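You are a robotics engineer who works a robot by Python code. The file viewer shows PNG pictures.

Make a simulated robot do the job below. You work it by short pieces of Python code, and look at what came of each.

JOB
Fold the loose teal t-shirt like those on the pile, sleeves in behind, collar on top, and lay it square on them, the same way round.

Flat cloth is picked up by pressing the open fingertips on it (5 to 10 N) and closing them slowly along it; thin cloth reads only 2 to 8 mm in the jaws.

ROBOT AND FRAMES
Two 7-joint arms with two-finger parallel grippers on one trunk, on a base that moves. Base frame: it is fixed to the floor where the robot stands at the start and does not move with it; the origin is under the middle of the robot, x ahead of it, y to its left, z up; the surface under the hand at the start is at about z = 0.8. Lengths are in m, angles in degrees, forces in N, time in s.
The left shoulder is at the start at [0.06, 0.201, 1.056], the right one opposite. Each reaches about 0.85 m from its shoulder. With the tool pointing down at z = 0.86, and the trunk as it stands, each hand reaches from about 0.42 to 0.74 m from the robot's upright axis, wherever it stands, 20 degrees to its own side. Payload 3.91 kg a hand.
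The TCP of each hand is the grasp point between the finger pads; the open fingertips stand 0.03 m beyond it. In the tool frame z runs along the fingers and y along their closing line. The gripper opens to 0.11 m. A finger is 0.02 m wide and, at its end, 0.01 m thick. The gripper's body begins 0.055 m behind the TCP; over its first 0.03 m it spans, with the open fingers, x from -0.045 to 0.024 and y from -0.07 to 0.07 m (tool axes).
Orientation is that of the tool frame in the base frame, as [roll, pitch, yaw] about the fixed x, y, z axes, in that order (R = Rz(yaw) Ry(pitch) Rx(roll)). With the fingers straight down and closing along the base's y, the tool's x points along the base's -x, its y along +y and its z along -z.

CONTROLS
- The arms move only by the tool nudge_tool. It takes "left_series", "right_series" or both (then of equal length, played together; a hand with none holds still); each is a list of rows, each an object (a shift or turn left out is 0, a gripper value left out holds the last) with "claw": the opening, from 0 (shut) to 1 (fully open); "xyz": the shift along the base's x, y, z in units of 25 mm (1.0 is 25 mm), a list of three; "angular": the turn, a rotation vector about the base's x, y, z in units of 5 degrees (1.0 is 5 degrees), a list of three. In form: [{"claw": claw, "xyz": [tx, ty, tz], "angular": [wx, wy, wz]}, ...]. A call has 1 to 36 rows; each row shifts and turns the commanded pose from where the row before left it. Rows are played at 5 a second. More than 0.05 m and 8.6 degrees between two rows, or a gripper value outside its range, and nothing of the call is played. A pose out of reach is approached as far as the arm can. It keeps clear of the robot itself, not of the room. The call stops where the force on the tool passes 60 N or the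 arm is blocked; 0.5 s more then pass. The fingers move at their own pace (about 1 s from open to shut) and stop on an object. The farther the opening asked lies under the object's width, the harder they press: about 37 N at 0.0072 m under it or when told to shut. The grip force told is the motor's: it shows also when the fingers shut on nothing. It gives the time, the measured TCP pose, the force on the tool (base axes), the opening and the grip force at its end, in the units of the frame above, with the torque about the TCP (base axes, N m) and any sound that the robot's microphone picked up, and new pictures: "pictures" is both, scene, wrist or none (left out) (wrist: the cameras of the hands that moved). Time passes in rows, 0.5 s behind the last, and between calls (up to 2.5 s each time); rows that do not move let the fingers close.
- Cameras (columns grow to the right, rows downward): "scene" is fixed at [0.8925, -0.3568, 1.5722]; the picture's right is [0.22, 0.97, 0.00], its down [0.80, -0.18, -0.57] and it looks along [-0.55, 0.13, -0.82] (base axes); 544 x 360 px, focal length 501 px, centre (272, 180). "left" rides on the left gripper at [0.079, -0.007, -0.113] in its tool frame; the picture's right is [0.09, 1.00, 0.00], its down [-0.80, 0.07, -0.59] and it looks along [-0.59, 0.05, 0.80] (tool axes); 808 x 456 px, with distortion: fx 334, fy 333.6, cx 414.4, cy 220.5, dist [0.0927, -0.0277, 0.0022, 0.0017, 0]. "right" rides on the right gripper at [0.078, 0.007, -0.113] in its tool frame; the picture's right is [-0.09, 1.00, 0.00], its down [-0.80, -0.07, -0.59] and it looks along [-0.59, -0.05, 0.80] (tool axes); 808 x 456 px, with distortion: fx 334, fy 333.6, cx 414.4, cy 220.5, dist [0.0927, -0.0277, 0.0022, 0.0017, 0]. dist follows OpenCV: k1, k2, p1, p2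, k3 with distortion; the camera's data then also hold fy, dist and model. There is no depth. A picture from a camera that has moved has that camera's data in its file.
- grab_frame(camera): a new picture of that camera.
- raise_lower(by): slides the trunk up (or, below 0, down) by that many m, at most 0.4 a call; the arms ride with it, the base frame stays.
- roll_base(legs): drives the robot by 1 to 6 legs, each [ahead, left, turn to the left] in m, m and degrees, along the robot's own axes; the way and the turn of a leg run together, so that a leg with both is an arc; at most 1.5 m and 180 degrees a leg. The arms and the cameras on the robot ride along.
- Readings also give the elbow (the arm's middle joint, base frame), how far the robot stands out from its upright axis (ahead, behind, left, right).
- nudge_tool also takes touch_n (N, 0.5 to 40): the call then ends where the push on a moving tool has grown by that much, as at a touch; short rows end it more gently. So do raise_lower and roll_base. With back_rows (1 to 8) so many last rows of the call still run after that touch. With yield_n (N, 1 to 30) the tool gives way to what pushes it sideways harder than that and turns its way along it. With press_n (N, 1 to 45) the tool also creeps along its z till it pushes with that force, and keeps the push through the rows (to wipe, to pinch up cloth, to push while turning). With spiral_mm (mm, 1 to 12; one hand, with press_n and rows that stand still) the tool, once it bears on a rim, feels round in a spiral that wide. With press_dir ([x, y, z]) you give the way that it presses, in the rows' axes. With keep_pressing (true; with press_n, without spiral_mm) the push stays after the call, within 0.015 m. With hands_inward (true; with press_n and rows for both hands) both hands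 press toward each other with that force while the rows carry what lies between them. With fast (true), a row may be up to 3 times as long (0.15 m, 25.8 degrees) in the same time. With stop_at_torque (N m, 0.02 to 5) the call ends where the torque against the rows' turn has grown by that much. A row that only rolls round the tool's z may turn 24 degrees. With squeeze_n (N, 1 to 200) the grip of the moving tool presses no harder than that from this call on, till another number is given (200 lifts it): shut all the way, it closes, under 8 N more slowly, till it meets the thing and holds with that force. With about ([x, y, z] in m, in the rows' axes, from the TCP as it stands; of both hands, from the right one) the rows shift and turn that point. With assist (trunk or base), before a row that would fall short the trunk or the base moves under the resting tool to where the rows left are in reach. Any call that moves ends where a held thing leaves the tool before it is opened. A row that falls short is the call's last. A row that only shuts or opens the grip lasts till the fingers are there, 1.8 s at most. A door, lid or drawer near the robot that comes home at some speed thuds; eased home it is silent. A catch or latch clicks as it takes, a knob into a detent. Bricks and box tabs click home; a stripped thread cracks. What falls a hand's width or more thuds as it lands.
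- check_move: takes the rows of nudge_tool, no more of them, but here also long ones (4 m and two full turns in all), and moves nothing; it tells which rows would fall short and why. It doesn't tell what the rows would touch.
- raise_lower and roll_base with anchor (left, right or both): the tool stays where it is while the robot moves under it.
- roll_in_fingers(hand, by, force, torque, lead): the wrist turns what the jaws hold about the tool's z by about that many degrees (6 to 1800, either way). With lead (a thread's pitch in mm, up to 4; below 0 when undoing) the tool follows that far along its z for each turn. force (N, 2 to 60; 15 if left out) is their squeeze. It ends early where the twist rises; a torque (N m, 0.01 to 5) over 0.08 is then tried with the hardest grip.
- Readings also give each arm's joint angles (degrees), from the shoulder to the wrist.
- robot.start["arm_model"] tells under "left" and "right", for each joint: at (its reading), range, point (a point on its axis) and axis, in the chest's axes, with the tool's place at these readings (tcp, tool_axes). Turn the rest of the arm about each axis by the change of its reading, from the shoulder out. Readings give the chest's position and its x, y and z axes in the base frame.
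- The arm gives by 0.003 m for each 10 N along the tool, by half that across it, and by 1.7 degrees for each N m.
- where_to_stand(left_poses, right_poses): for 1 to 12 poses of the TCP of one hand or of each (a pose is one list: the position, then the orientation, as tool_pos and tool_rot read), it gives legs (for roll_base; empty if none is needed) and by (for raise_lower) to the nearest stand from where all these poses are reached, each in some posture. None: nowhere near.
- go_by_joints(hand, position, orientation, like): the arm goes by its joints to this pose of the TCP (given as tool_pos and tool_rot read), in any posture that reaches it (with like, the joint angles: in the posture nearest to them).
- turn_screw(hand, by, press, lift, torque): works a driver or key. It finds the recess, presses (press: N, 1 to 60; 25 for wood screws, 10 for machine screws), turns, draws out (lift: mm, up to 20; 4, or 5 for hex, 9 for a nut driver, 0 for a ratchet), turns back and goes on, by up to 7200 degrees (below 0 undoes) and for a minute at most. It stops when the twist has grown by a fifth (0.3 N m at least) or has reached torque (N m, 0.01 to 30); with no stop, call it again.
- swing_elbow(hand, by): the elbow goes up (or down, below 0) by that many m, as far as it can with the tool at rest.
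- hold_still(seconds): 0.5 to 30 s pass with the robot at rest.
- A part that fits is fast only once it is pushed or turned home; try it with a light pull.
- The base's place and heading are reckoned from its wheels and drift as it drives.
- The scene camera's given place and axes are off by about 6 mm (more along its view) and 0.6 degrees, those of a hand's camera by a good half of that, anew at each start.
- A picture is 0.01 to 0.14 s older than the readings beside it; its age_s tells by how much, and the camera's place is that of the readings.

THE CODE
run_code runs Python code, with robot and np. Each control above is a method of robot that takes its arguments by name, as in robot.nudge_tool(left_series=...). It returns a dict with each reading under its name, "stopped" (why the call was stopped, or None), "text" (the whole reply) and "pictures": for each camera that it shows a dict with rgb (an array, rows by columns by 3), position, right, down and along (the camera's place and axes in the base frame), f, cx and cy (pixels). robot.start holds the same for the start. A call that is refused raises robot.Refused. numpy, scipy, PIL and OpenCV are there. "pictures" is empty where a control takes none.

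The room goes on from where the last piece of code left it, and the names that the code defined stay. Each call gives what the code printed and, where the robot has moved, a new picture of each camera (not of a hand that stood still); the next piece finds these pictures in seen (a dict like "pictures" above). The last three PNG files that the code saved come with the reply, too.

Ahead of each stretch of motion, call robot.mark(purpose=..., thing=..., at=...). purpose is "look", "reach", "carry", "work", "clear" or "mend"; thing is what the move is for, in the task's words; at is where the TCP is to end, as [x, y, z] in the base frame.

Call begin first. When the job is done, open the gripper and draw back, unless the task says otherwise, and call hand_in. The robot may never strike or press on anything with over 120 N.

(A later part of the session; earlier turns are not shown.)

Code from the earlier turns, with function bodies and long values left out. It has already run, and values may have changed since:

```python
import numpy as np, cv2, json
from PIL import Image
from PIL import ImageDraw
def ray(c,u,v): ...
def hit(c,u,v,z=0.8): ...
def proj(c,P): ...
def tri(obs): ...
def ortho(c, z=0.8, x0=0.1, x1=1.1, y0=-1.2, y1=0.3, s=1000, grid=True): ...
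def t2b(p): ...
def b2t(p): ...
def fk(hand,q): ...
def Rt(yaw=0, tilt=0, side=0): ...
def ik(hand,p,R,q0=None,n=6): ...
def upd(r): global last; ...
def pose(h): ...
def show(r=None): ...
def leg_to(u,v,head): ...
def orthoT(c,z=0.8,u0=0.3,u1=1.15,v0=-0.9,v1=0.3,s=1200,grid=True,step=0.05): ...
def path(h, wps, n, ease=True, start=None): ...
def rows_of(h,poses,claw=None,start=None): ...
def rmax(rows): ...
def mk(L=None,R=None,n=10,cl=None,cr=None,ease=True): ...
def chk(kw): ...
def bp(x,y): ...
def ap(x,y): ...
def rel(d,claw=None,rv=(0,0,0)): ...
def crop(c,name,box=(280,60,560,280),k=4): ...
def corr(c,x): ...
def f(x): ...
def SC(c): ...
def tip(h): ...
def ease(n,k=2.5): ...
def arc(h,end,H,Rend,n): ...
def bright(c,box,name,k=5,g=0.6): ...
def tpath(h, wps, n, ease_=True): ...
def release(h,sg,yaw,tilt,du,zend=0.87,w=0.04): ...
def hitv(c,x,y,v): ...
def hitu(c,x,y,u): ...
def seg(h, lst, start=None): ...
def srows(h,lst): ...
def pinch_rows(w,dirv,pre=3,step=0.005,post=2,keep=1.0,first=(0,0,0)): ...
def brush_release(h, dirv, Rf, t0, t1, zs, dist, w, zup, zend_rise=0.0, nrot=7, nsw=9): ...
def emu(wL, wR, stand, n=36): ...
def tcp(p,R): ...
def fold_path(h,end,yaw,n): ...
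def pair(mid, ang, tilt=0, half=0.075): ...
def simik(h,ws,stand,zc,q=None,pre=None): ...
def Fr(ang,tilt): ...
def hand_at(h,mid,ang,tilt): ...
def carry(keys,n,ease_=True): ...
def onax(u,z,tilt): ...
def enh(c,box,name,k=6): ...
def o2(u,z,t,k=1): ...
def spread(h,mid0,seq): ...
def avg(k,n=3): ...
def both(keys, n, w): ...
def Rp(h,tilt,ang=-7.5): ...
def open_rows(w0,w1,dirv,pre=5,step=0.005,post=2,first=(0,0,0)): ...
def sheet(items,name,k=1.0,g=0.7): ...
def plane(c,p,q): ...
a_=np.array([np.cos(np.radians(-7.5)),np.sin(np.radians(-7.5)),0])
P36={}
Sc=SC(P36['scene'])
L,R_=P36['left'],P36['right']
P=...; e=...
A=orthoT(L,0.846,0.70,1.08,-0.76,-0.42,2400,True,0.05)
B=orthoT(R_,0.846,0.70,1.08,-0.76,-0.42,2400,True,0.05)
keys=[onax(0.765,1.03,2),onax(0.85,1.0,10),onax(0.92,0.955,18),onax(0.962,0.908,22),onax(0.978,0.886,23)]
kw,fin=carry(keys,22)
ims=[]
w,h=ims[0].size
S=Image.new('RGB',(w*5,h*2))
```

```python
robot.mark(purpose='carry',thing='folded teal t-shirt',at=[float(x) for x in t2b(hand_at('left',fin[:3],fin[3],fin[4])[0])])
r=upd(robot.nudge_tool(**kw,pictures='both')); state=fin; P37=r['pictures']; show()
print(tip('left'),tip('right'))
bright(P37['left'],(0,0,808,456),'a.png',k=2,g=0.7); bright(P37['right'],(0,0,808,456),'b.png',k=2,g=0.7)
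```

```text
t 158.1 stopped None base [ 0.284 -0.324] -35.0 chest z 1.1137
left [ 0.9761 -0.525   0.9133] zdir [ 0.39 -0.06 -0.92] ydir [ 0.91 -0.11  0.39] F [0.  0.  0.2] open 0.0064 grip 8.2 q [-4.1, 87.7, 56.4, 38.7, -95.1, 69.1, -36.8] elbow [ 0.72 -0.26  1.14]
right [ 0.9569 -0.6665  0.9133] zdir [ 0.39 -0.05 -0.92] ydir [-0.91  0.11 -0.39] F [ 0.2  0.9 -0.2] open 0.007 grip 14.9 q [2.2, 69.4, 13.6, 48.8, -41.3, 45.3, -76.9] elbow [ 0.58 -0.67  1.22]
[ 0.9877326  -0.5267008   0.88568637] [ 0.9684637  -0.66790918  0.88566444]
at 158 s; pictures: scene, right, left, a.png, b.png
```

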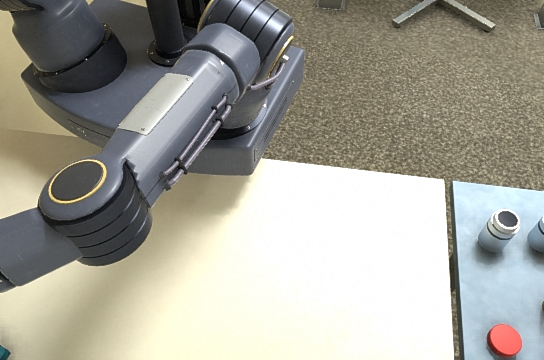

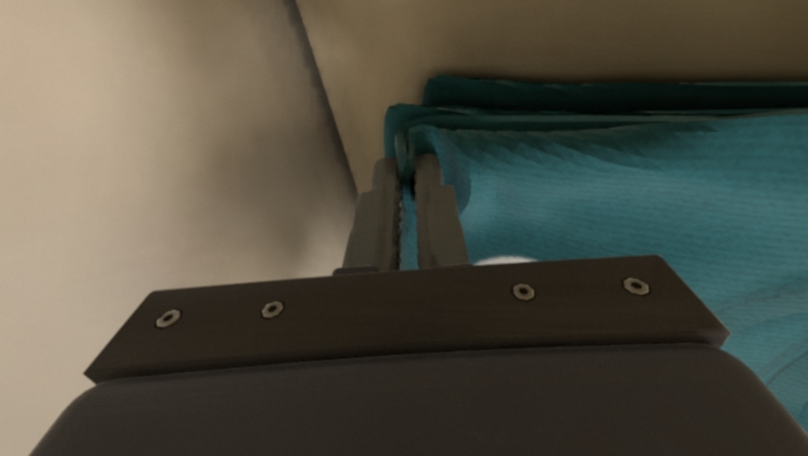

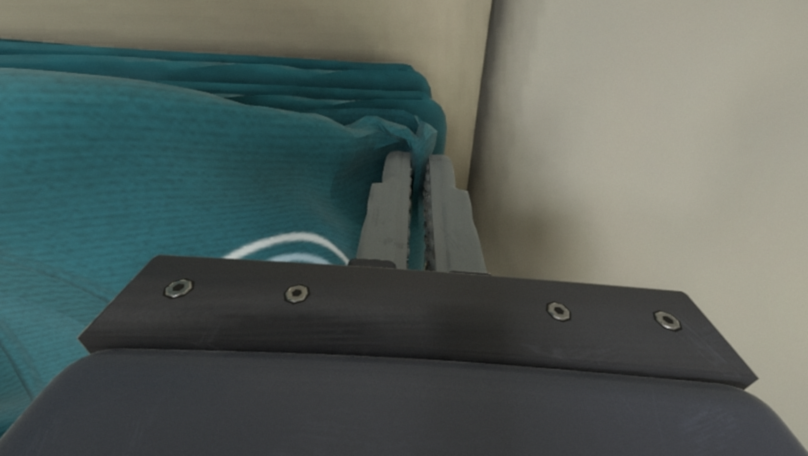

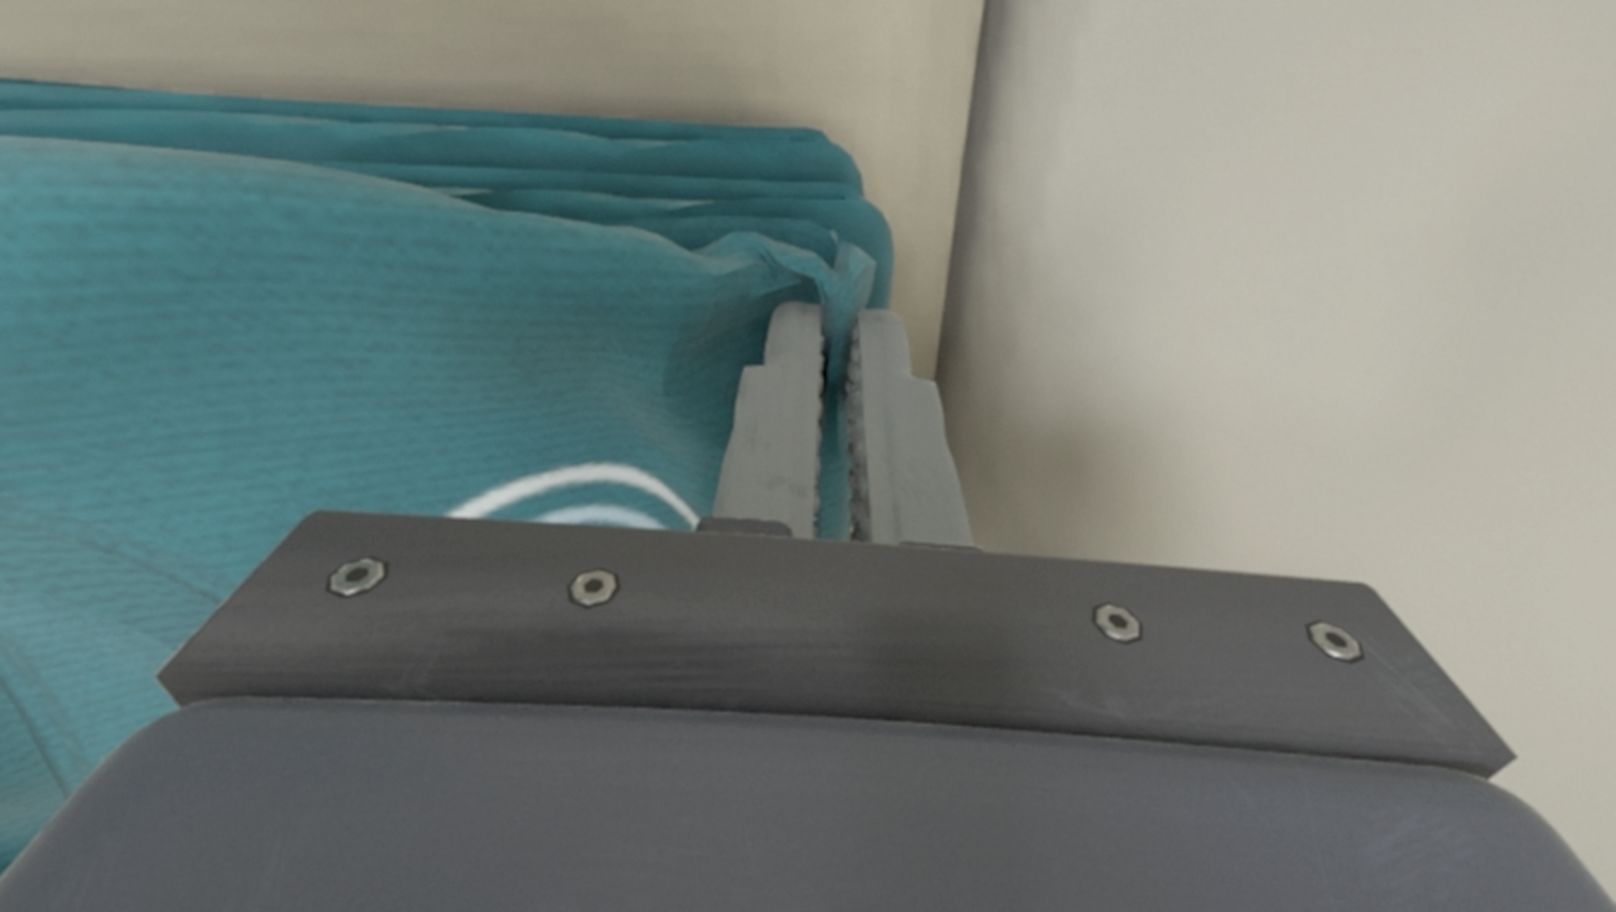

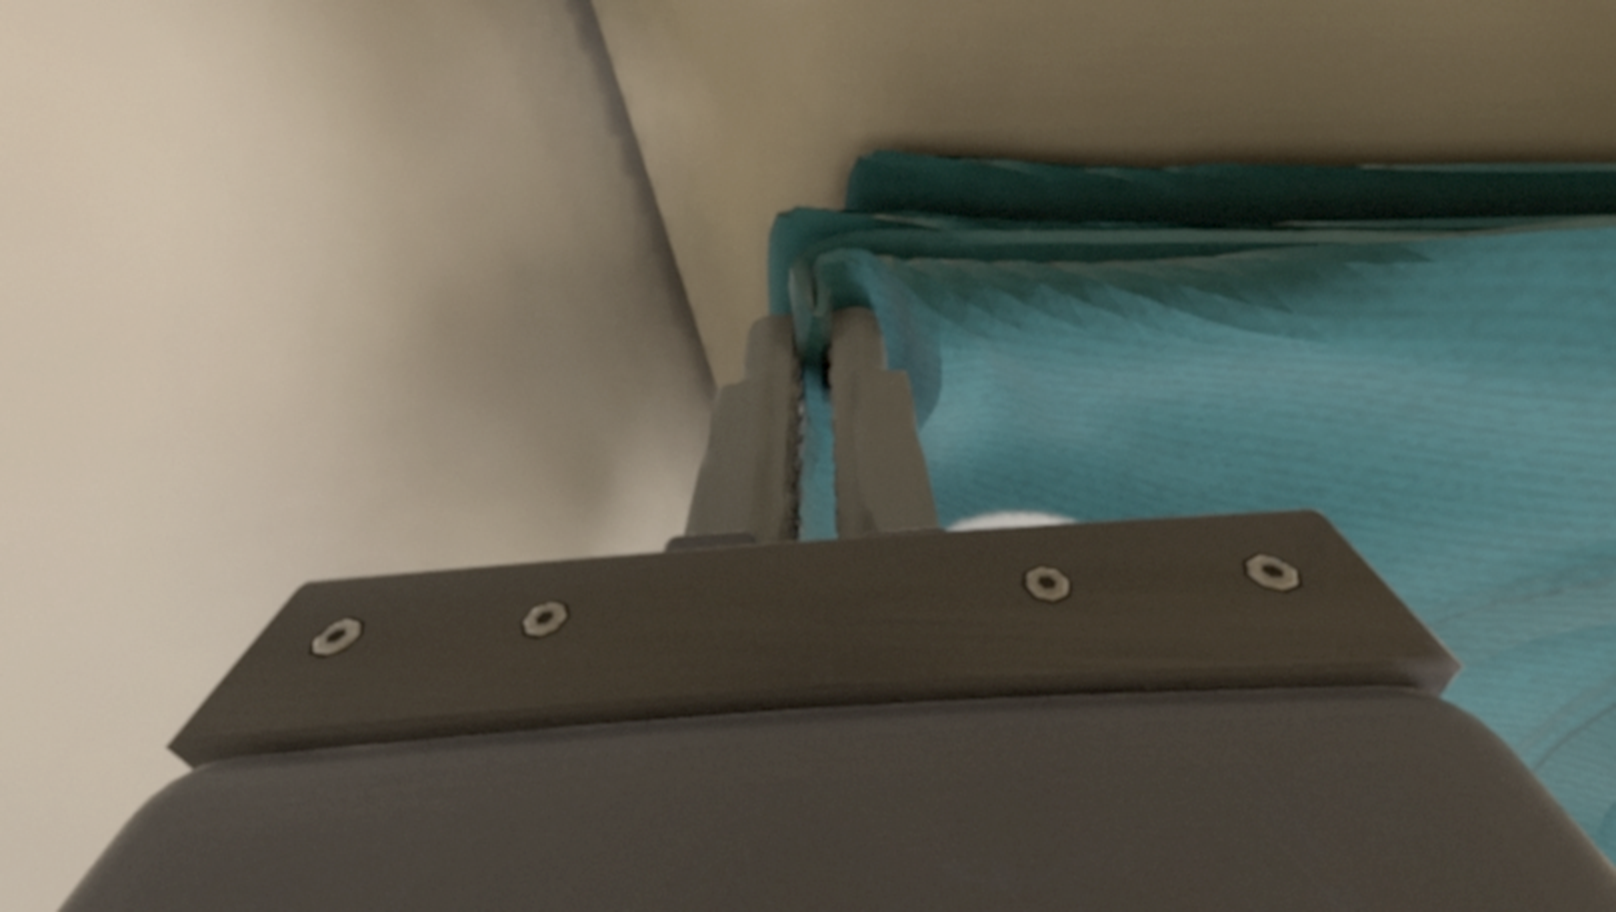

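```python
L,R_=P37['left'],P37['right']
c0=np.array([0.888,-0.585,0]); n_=np.array([-a_[1],a_[0],0])
def al(p): p=np.array(p); return np.array([(p-c0)@a_,(p-c0)@n_,p[2]]).round(4)
for z in (0.85,0.86):
    print(z,'pile far L',al(b2t(hit(L,445,125,z))),'side L',al(b2t(hit(L,400,99,z))),al(b2t(hit(L,260,94,z))))
    print(z,'pile far R',al(b2t(hit(R_,385,125,z))),'side R',al(b2t(hit(R_,410,104,z))),al(b2t(hit(R_,600,111,z))),al(b2t(hit(R_,800,108,z))))
for z in (0.865,0.88,0.895):
    print(z,'own L edge',[al(b2t(hit(L,x,y,z))).tolist() for x,y in ((400,110),(250,103),(150,80),(5,68))])
    print(z,'own R edge',[al(b2t(hit(R_,x,y,z))).tolist() for x,y in ((430,115),(550,116),(700,118),(800,113))])
print('tips',al(tip('left')),al(tip('right')))
print('neck',al(b2t(hit(L,38,400,0.89))),al(b2t(hit(R_,742,378,0.89))))
```

```text
0.85 pile far L [0.1261 0.0806 0.85  ] side L [0.0967 0.0961 0.85  ] [0.0309 0.0991 0.85  ]
0.85 pile far R [ 0.123  -0.0813  0.85  ] side R [ 0.106  -0.0942  0.85  ] [ 0.0165 -0.0949  0.85  ] [-0.0431 -0.0984  0.85  ]
0.86 pile far L [0.1202 0.0849 0.86  ] side L [0.0926 0.0994 0.86  ] [0.0308 0.1023 0.86  ]
0.86 pile far R [ 0.1173 -0.0856  0.86  ] side R [ 0.1013 -0.0977  0.86  ] [ 0.0173 -0.0984  0.86  ] [-0.0387 -0.1017  0.86  ]
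0.865 own L edge [[0.091, 0.0959, 0.865], [0.0266, 0.1004, 0.865], [-0.0025, 0.1084, 0.865], [-0.0365, 0.1115, 0.865]]
0.865 own R edge [[0.0888, -0.0947, 0.865], [0.0351, -0.0973, 0.865], [-0.0132, -0.0988, 0.865], [-0.0372, -0.1017, 0.865]]
0.88 own L edge [[0.0848, 0.1014, 0.88], [0.0268, 0.1054, 0.88], [0.0006, 0.1127, 0.88], [-0.03, 0.1154, 0.88]]
0.88 own R edge [[0.0828, -0.1004, 0.88], [0.0345, -0.1027, 0.88], [-0.009, -0.1041, 0.88], [-0.0306, -0.1067, 0.88]]
0.895 own L edge [[0.0786, 0.1069, 0.895], [0.0271, 0.1105, 0.895], [0.0038, 0.1169, 0.895], [-0.0234, 0.1194, 0.895]]
0.895 own R edge [[0.0768, -0.1061, 0.895], [0.0339, -0.1082, 0.895], [-0.0048, -0.1094, 0.895], [-0.024, -0.1117, 0.895]]
tips [0.0913 0.0708 0.8857] [ 0.0906 -0.0717  0.8857]
neck [-0.0727 -0.0149  0.89  ] [-0.0567  0.0028  0.89  ]
at 158 s; pictures: none, as the robot has not moved
```

```python
k1=onax(0.990,0.877,24)
kw,fin=carry([k1],5)
for h in ('left','right'):
    p,R=hand_at(h,fin[:3],fin[3],fin[4]); yv=R[:,1]*np.sign(R[:,1]@a_)
    for w0,w1 in ((0.007,0.015),(0.015,0.024),(0.024,0.032)):
        kw[h+'_series'].append(rel(yv*(w1-w0)/2,w1))
    kw[h+'_series'].append(rel([0,0,0],0.032))
c=chk(kw)
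if 'every row' in c['text']:
    robot.mark(purpose='carry',thing='folded teal t-shirt',at=[float(x) for x in t2b(hand_at('left',fin[:3],fin[3],fin[4])[0])])
    r=upd(robot.nudge_tool(**kw,pictures='wrist')); P38=r['pictures']; show()
    print(al(tip('left')),al(tip('right')))
    bright(P38['left'],(260,40,560,280),'a.png',k=4,g=0.7); bright(P38['right'],(260,40,560,280),'b.png',k=4,g=0.6)
```

```text
{'left_series': (np.float64(0.005), np.float64(0.3)), 'right_series': (np.float64(0.005), np.float64(0.3))}
every row is in reach
t 160.3 stopped None base [ 0.284 -0.324] -35.0 chest z 1.1137
left [ 0.9974 -0.5277  0.9102] zdir [ 0.4  -0.05 -0.91] ydir [ 0.91 -0.11  0.41] F [-0.2  0.2  1.1] open 0.0322 grip 0.1 q [-7.6, 90.7, 56.3, 28.0, -94.0, 67.9, -43.2] elbow [ 0.71 -0.28  1.13]
right [ 0.9802 -0.6685  0.909 ] zdir [ 0.4  -0.05 -0.92] ydir [-0.91  0.11 -0.4 ] F [-0.3  1.1  1.2] open 0.0322 grip 0.4 q [1.4, 74.6, 14.7, 38.8, -40.4, 48.5, -80.2] elbow [ 0.6  -0.66  1.2 ]
[0.1132 0.0711 0.8828] [ 0.1144 -0.0705  0.8815]
at 160 s; pictures: scene, right, left, a.png, b.png
```

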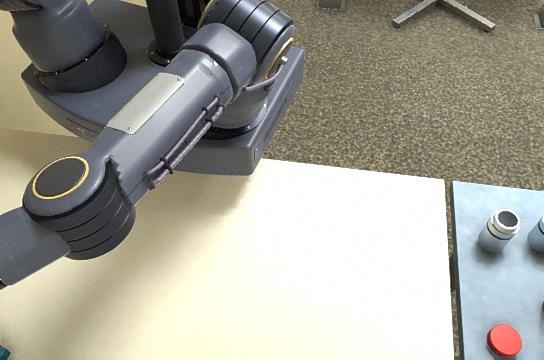

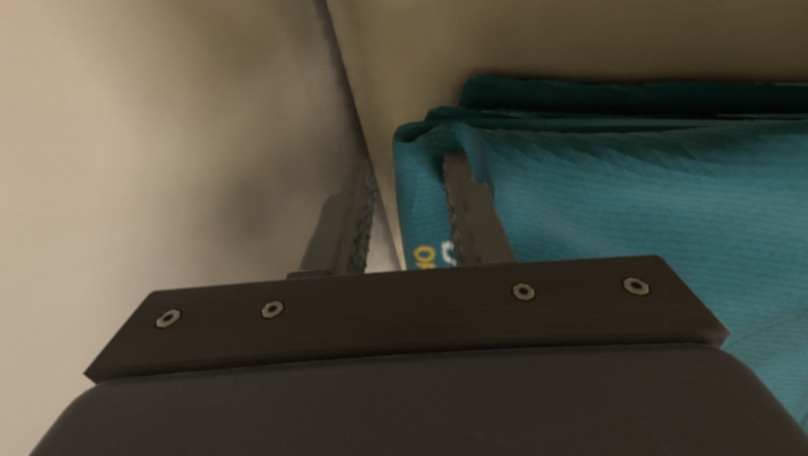

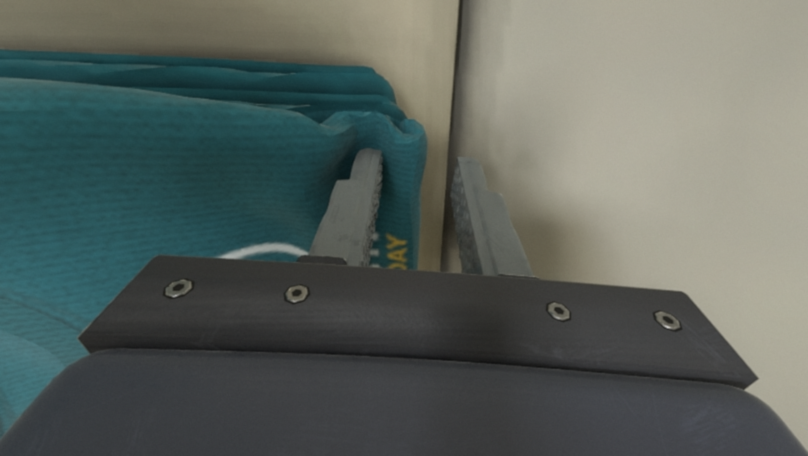

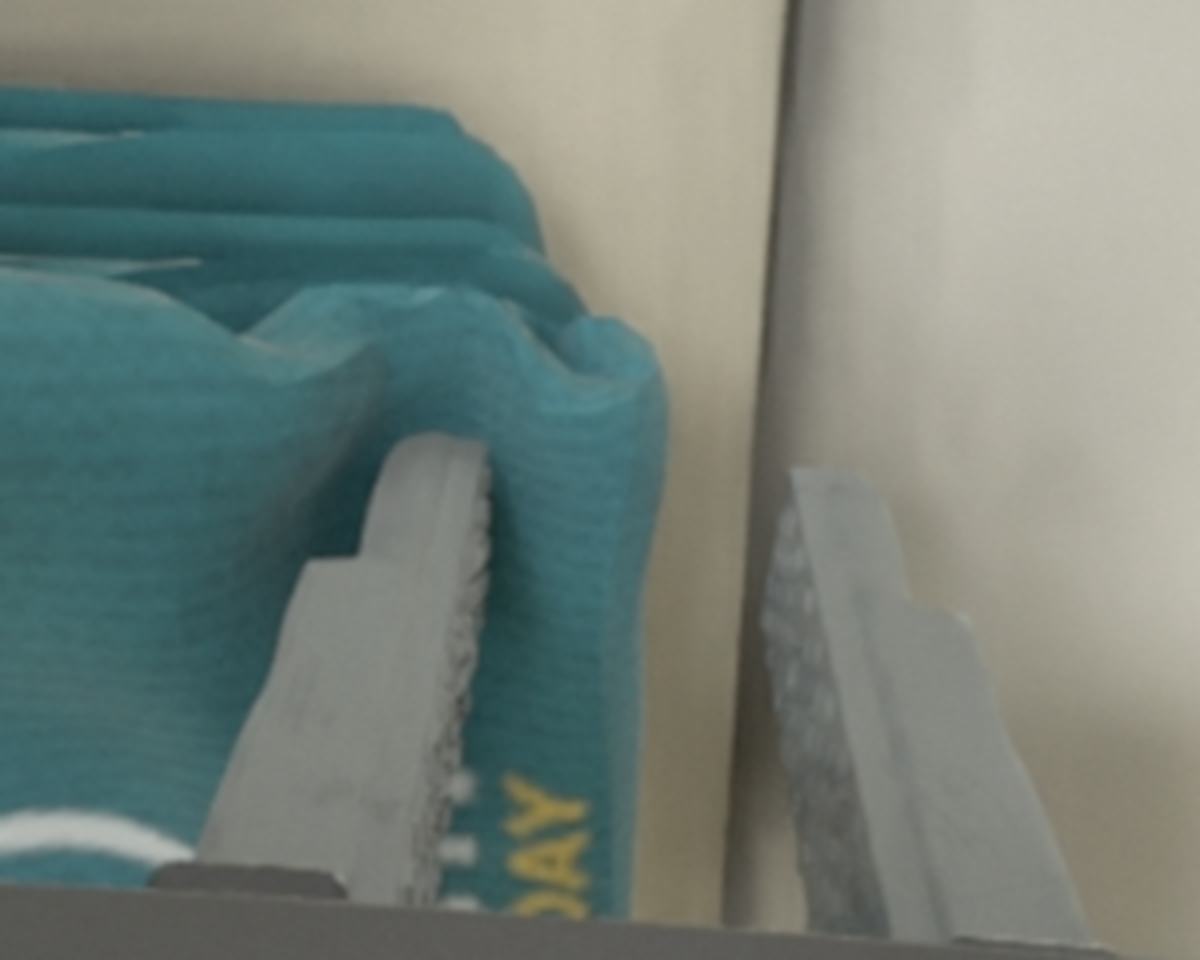

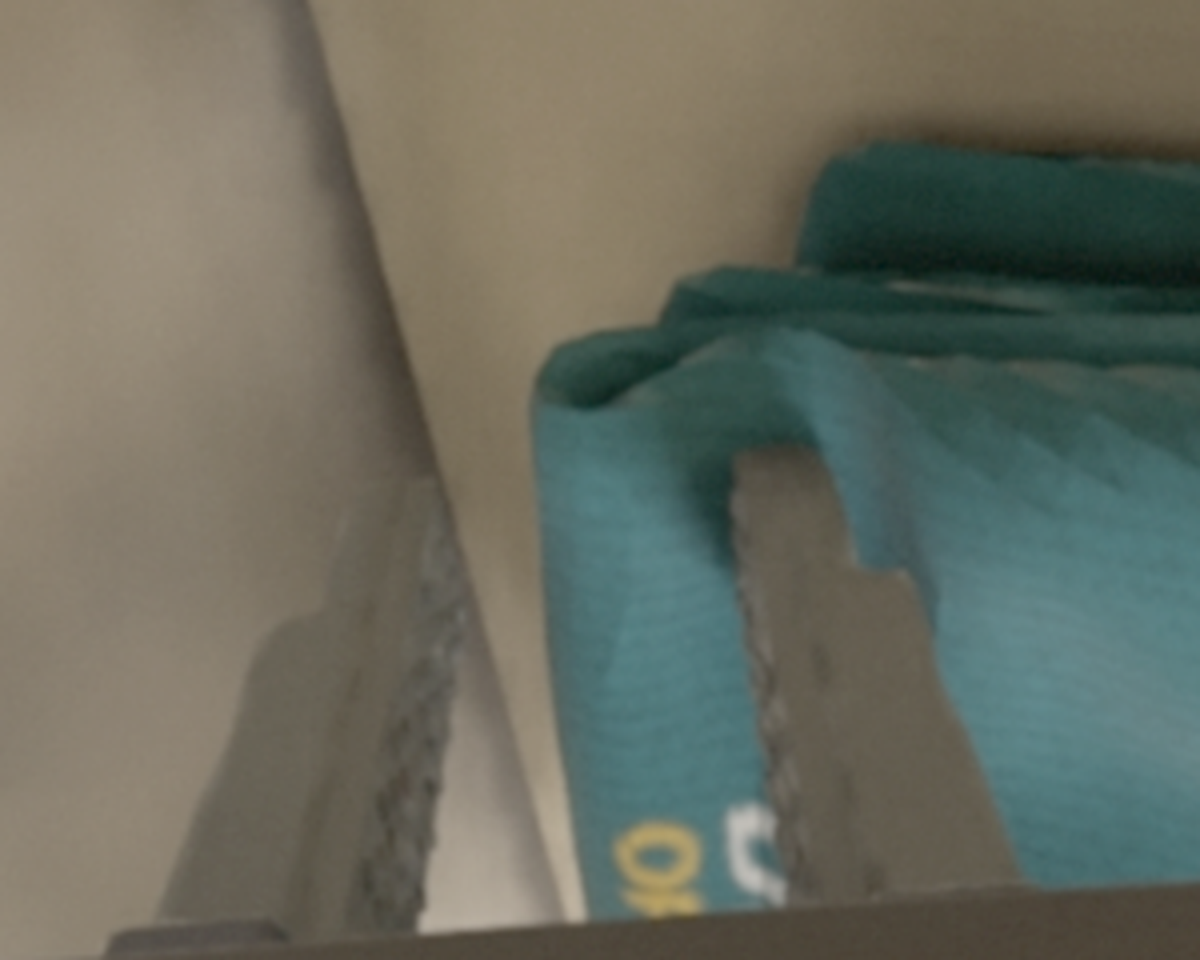

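```python
def pt(al_,lat,z): p=c0+a_*al_+n_*lat; p[2]=z; return p
kw={}
for h,s in (('left',1),('right',-1)):
    w=[(pt(0.106,s*0.071,0.915),Rp(h,23)),(pt(0.05,s*0.075,0.975),Rp(h,14)),(pt(-0.06,s*0.08,1.01),Rp(h,0))]
    kw[h+'_series']=rows_of(h,tpath(h,w,13),[0.032]*3+list(np.linspace(0.036,0.09,10)))
c=chk(kw)
if 'every row' in c['text']:
    robot.mark(purpose='clear',thing='folded teal t-shirt',at=[float(x) for x in t2b(pt(-0.06,0.08,1.04))])
    r=upd(robot.nudge_tool(**kw,pictures='wrist')); P39=r['pictures']; show()
    bright(P39['left'],(200,0,700,290),'a.png',k=3,g=0.7); bright(P39['right'],(120,0,620,290),'b.png',k=3,g=0.6)
    A=orthoT(P39['left'],0.875,0.70,1.08,-0.76,-0.42,2400,True,0.05); B=orthoT(P39['right'],0.875,0.70,1.08,-0.76,-0.42,2400,True,0.05)
    S=Image.new('RGB',(A.width*2,A.height)); S.paste(A,(0,0)); S.paste(B,(A.width,0)); S.save('c.png')
```

```text
{'left_series': (np.float64(0.022), np.float64(2.6)), 'right_series': (np.float64(0.022), np.float64(2.6))}
every row is in reach
t 163.3 stopped None base [ 0.284 -0.324] -35.0 chest z 1.1141
left [ 0.8394 -0.4977  1.0399] zdir [ 0.01 -0.   -1.  ] ydir [ 0.99 -0.13  0.01] F [ 0.4 -0.1 -0.1] open 0.0902 grip 0.0 q [-1.3, 73.6, 67.7, 56.6, -76.4, 97.1, -29.5] elbow [ 0.72 -0.21  1.21]
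right [ 0.8185 -0.6566  1.04  ] zdir [ 0.01  0.   -1.  ] ydir [-0.99  0.13 -0.01] F [ 0.1  0.  -0.2] open 0.0899 grip 0.0 q [2.0, 47.8, 17.7, 64.8, -34.0, 75.1, -76.4] elbow [ 0.51 -0.69  1.32]
at 163 s; pictures: scene, right, left, a.png, b.png, c.png
```

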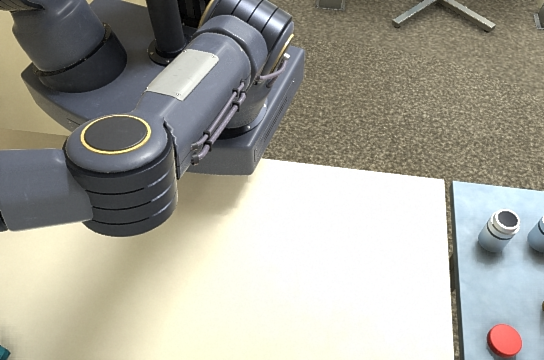

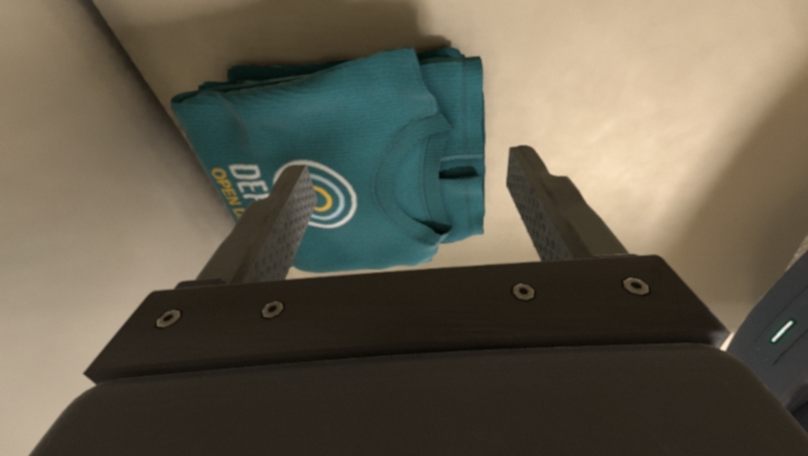

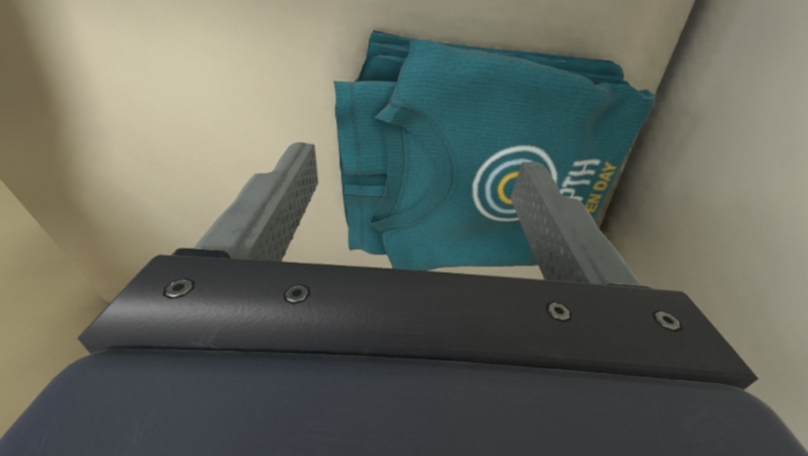

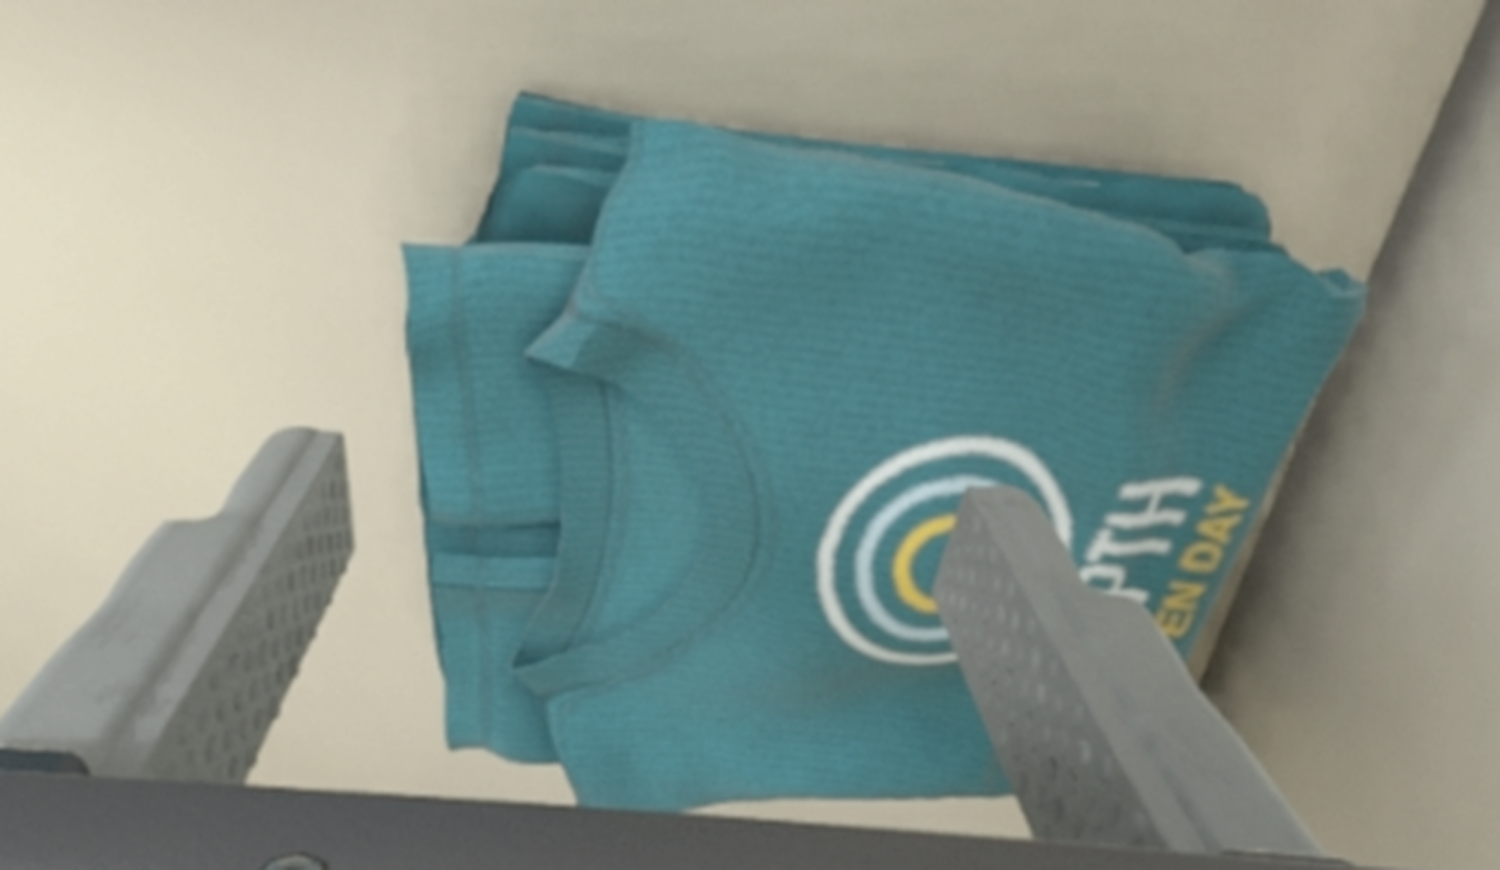

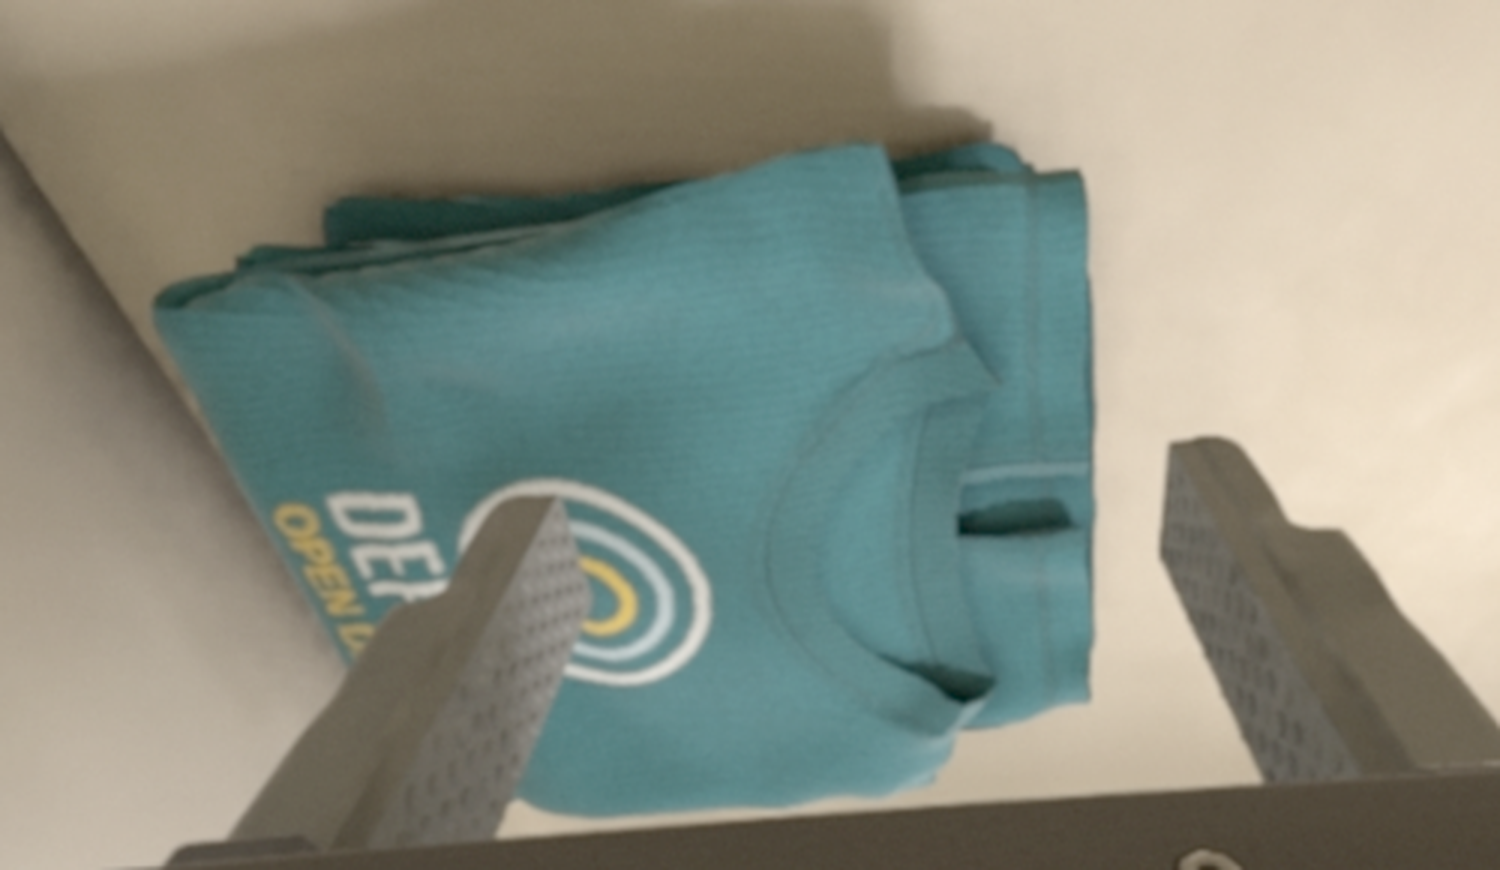

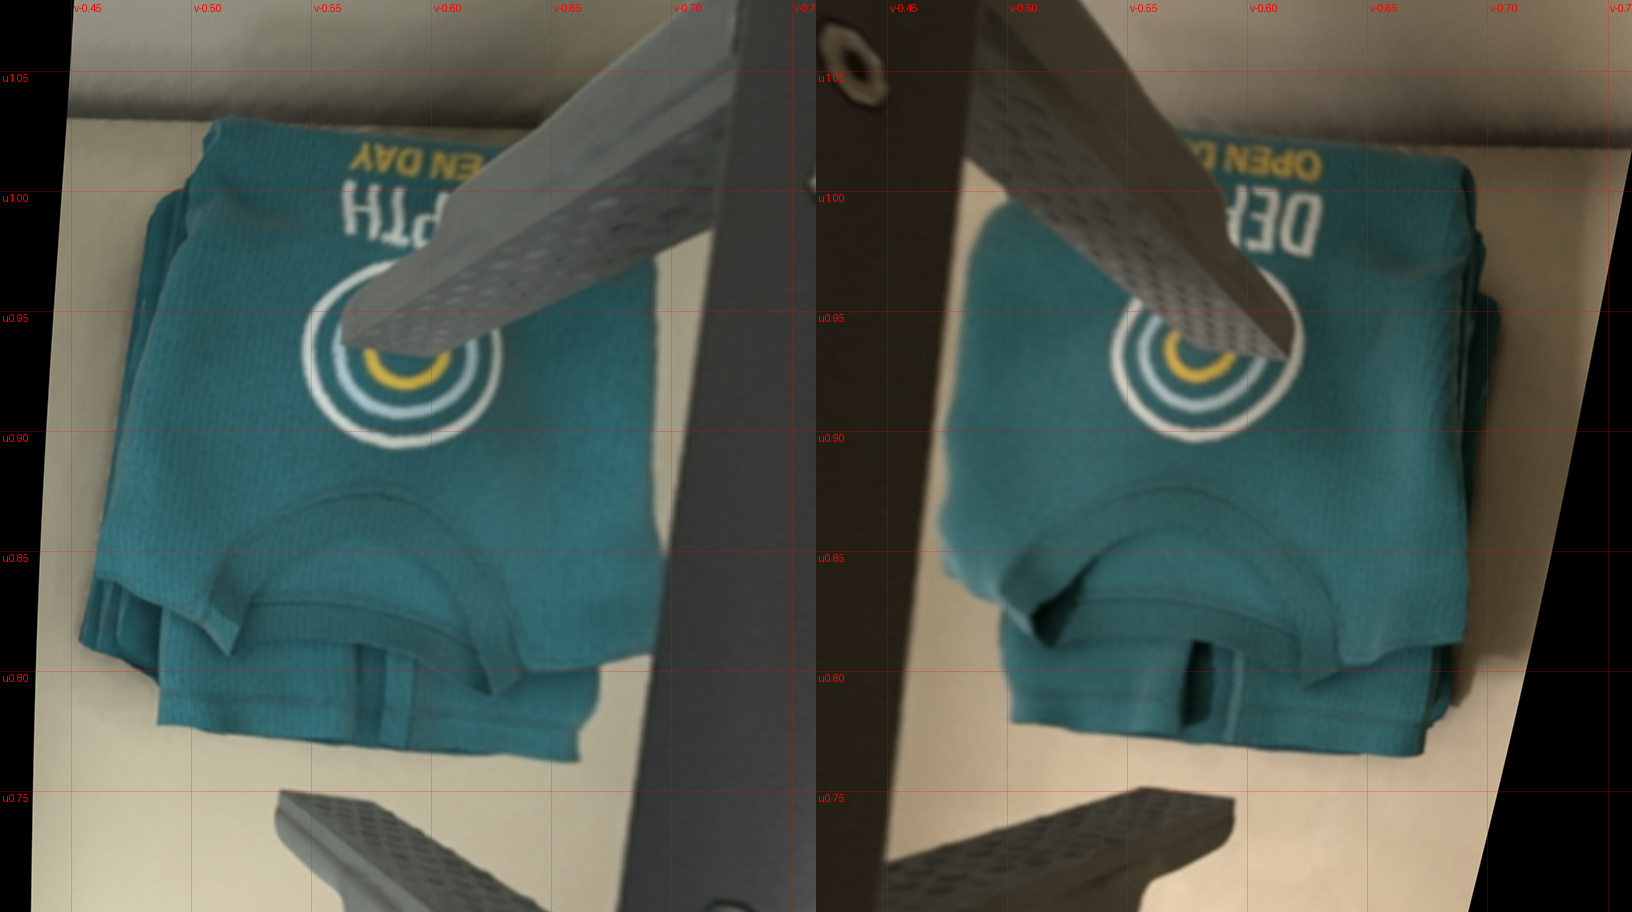

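```python
P40={c:robot.grab_frame(camera=c)['pictures'][c] for c in ('left','right')}
L,R_=P40['left'],P40['right']
fl=lambda x,y:(200+x/3,y/3); fr=lambda x,y:(120+x/3,y/3)
pts={'hem L':(fl(403,243),fr(1089,700)),'hem R':(fl(449,748),fr(1081,171)),'tip L':(fl(526,353),fr(983,702)),'tip R':(fl(513,665),fr(1003,385)),
 'shoulder L':(fl(634,122),fr(936,778)),'shoulder R':(fl(580,805),fr(882,146)),'ring near':(fl(817,570),fr(712,605)),'neck':(fl(762,530),fr(765,555)),
 'hem mid':(fl(436,584),fr(1090,465)),'yellow':(fl(893,567),fr(636,603))}
for k,(a,b) in pts.items():
    P,e=tri([(L,*a),(R_,*b)]); print(k,al(b2t(P)),np.round(e[0],4))
for z in (0.87,0.885):
    print(z,'fold L',al(b2t(hit(L,*fl(1365,290),z))),'fold mid',al(b2t(hit(L,*fl(1260,520),z))),al(b2t(hit(R_,*fr(270,530),z))),'fold R',al(b2t(hit(R_,*fr(155,305),z))))
bright(L,(320,15,670,280),'a.png',k=4,g=0.8); bright(R_,(150,30,500,285),'b.png',k=4,g=0.7)
```

```text
hem L [-0.1227  0.0806  0.861 ] 0.0012
hem R [-0.1136 -0.1     0.8652] 0.0018
tip L [-0.0847  0.0612  0.8821] 0.0035
tip R [-0.0906 -0.0499  0.8766] 0.0003
shoulder L [-0.063   0.1153  0.8611] 0.0004
shoulder R [-0.0629 -0.1129  0.8788] 0.0014
ring near [0.0018 0.0064 0.8929] 0.0001
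neck [-0.0122  0.0048  0.8673] 0.0
hem mid [-0.1165 -0.0213  0.8733] 0.0002
yellow [0.0263 0.0066 0.8882] 0.0005
0.87 fold L [0.1351 0.0912 0.87  ] fold mid [0.1402 0.0222 0.87  ] [ 0.1401 -0.0181  0.87  ] fold R [ 0.1385 -0.0871  0.87  ]
0.885 fold L [0.1244 0.0948 0.885 ] fold mid [0.1292 0.0295 0.885 ] [ 0.1291 -0.0256  0.885 ] fold R [ 0.1276 -0.0909  0.885 ]
at 163 s; pictures: a.png, b.png
```

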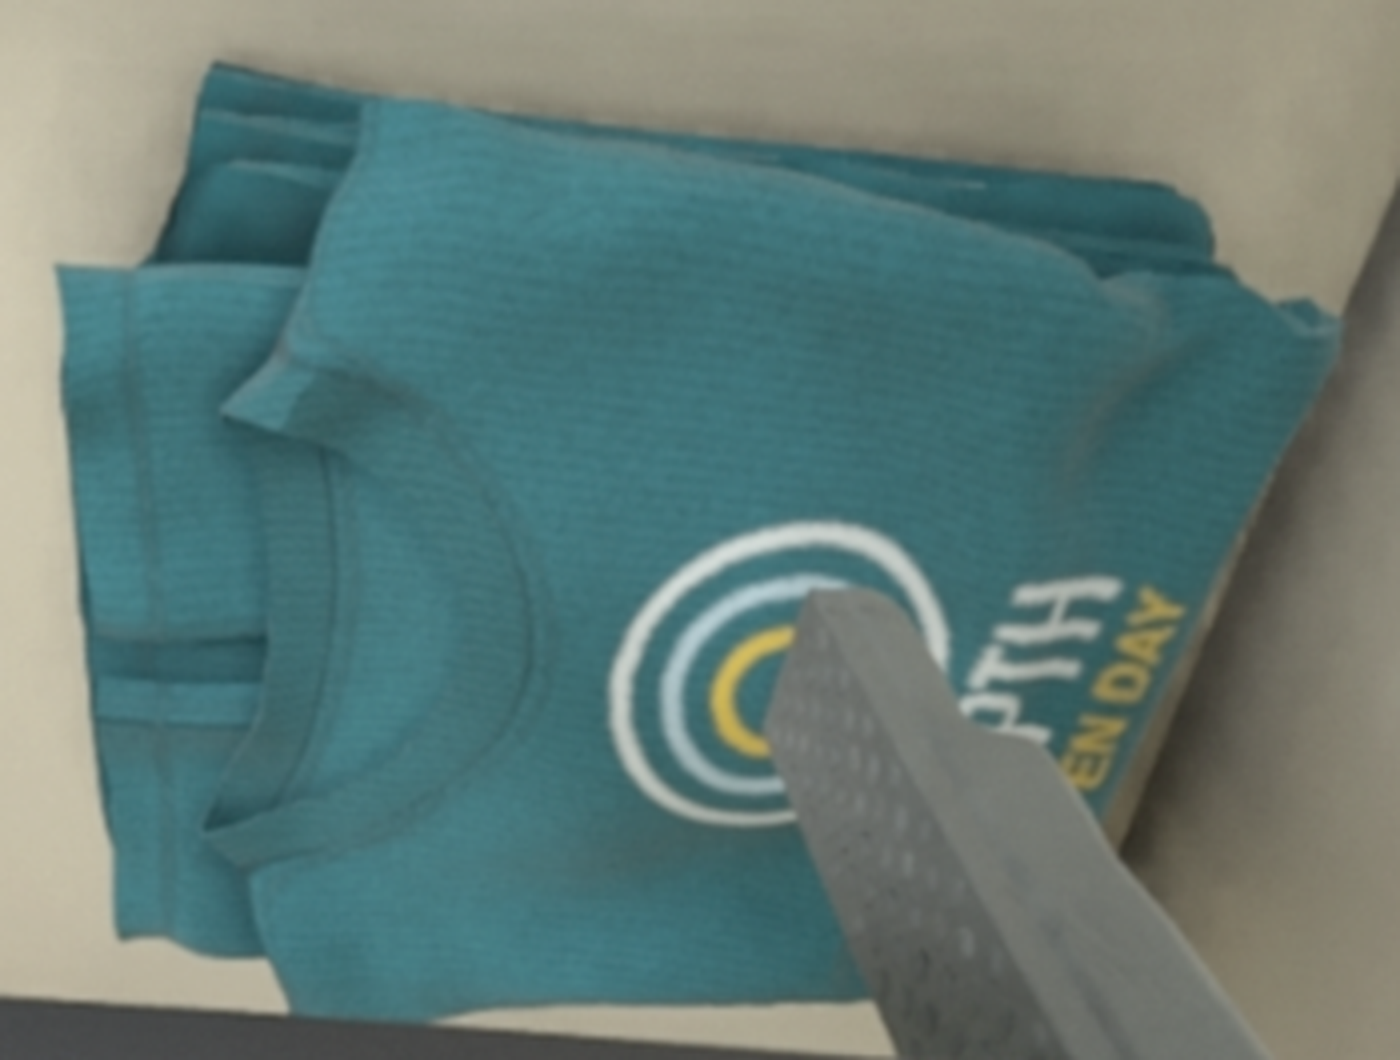

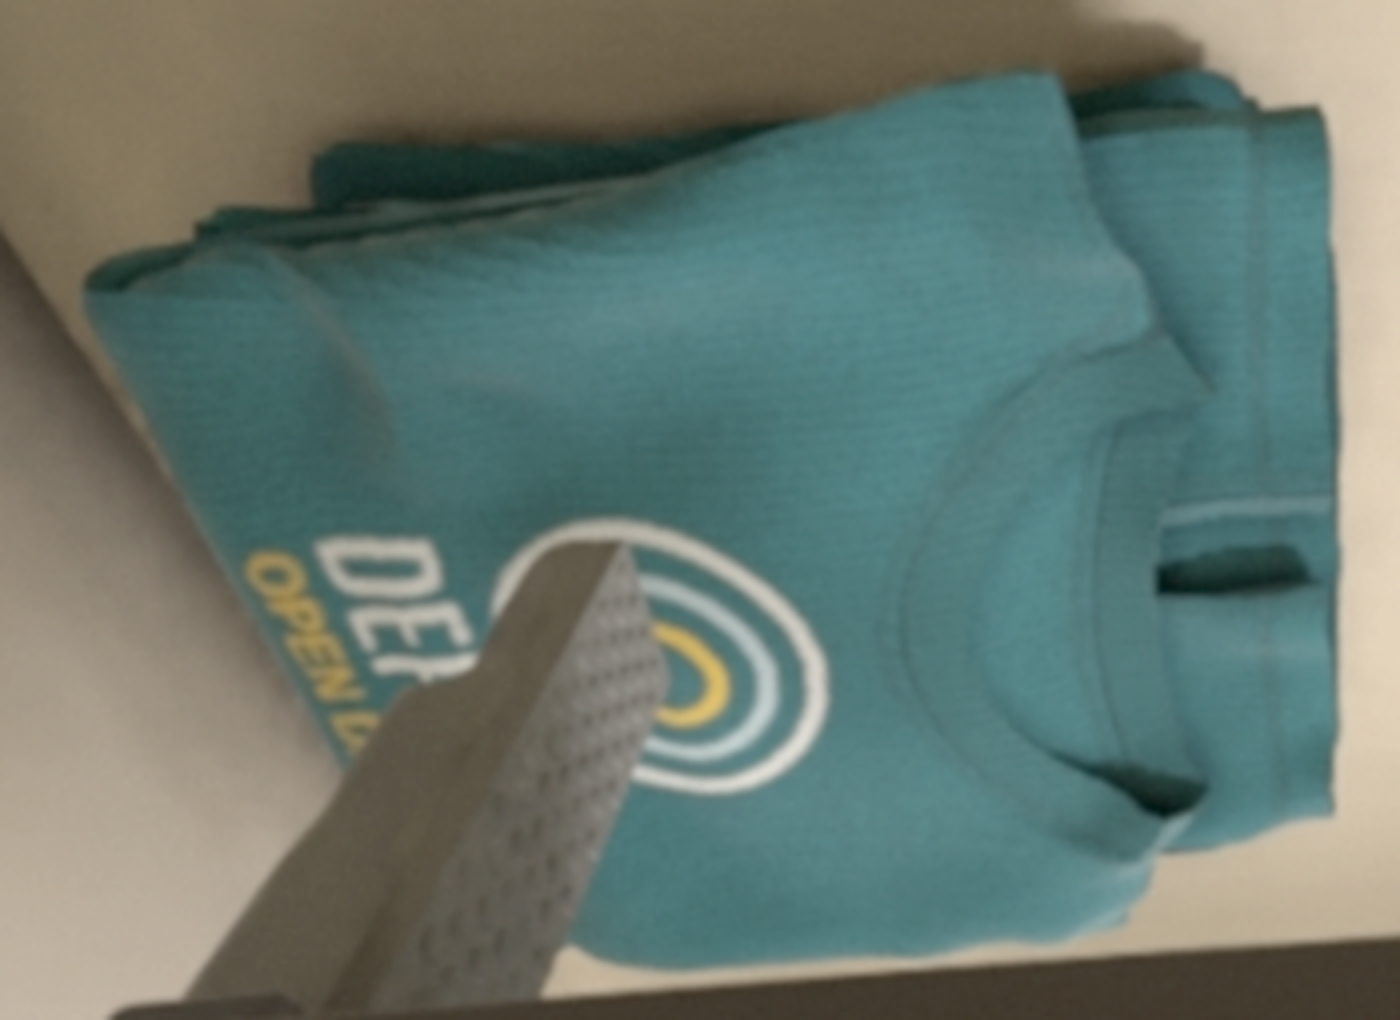

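```python
kw={}
for h,s in (('left',1),('right',-1)):
    w=[(pt(-0.043,s*0.075,0.93),Rp(h,0)),(pt(-0.041,s*0.075,0.888),Rp(h,0))]
    kw[h+'_series']=rows_of(h,tpath(h,w,9),list(np.linspace(0.075,0.03,4))+[0.03]*5)
c=chk(kw)
if 'every row' in c['text']:
    robot.mark(purpose='reach',thing='shoulders of the teal t-shirt',at=[float(x) for x in t2b(pt(-0.041,0.075,0.904))])
    r=upd(robot.nudge_tool(**kw)); show()
    rows=[rel([0,0,-0.003]) for i in range(6)]
    r=upd(robot.nudge_tool(left_series=rows,right_series=rows,touch_n=1.2,pictures='wrist')); P41=r['pictures']; show()
    print(al(tip('left')),al(tip('right')))
    bright(P41['left'],(150,0,808,290),'a.png',k=2,g=0.7); bright(P41['right'],(0,0,658,290),'b.png',k=2,g=0.6)
```

```text
{'left_series': (np.float64(0.018), np.float64(0.1)), 'right_series': (np.float64(0.018), np.float64(0.1))}
every row is in reach
t 165.5 stopped None base [ 0.284 -0.324] -35.0 chest z 1.1133
left [ 0.857  -0.505   0.9178] zdir [-0.01  0.   -1.  ] ydir [ 0.99 -0.13 -0.01] F [0.4 0.  0. ] open 0.0296 grip 0.1 q [1.4, 84.8, 63.3, 54.4, -82.4, 87.5, -31.5] elbow [ 0.73 -0.22  1.14]
right [ 0.837  -0.654   0.9185] zdir [-0.  0. -1.] ydir [-0.99  0.13  0.  ] F [-0.2  0.5  0. ] open 0.0299 grip 0.1 q [3.9, 60.3, 14.5, 63.6, -36.8, 63.7, -75.2] elbow [ 0.56 -0.69  1.26]
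t 167.4 stopped stopped in row 6 (left hand): the force on the tool changed by as much as was asked; the commanded pose now lies on the row's line, as far along as the tool got base [ 0.284 -0.324] -35.0 chest z 1.1133
left [ 0.8574 -0.5051  0.9039] zdir [-0.01  0.   -1.  ] ydir [ 0.99 -0.13 -0.01] F [0.4 0.4 0.9] open 0.0296 grip 0.1 q [1.7, 85.8, 62.3, 54.3, -82.6, 86.0, -31.5] elbow [ 0.73 -0.22  1.13]
right [ 0.8376 -0.654   0.9038] zdir [-0.  0. -1.] ydir [-0.99  0.13  0.  ] F [-0.1  0.4  0.8] open 0.0299 grip 0.1 q [4.2, 61.8, 14.1, 63.5, -37.2, 62.2, -75.1] elbow [ 0.56 -0.69  1.26]
[-0.041   0.0752  0.8739] [-0.041  -0.0749  0.8738]
at 167 s; pictures: scene, right, left, a.png, b.png
```

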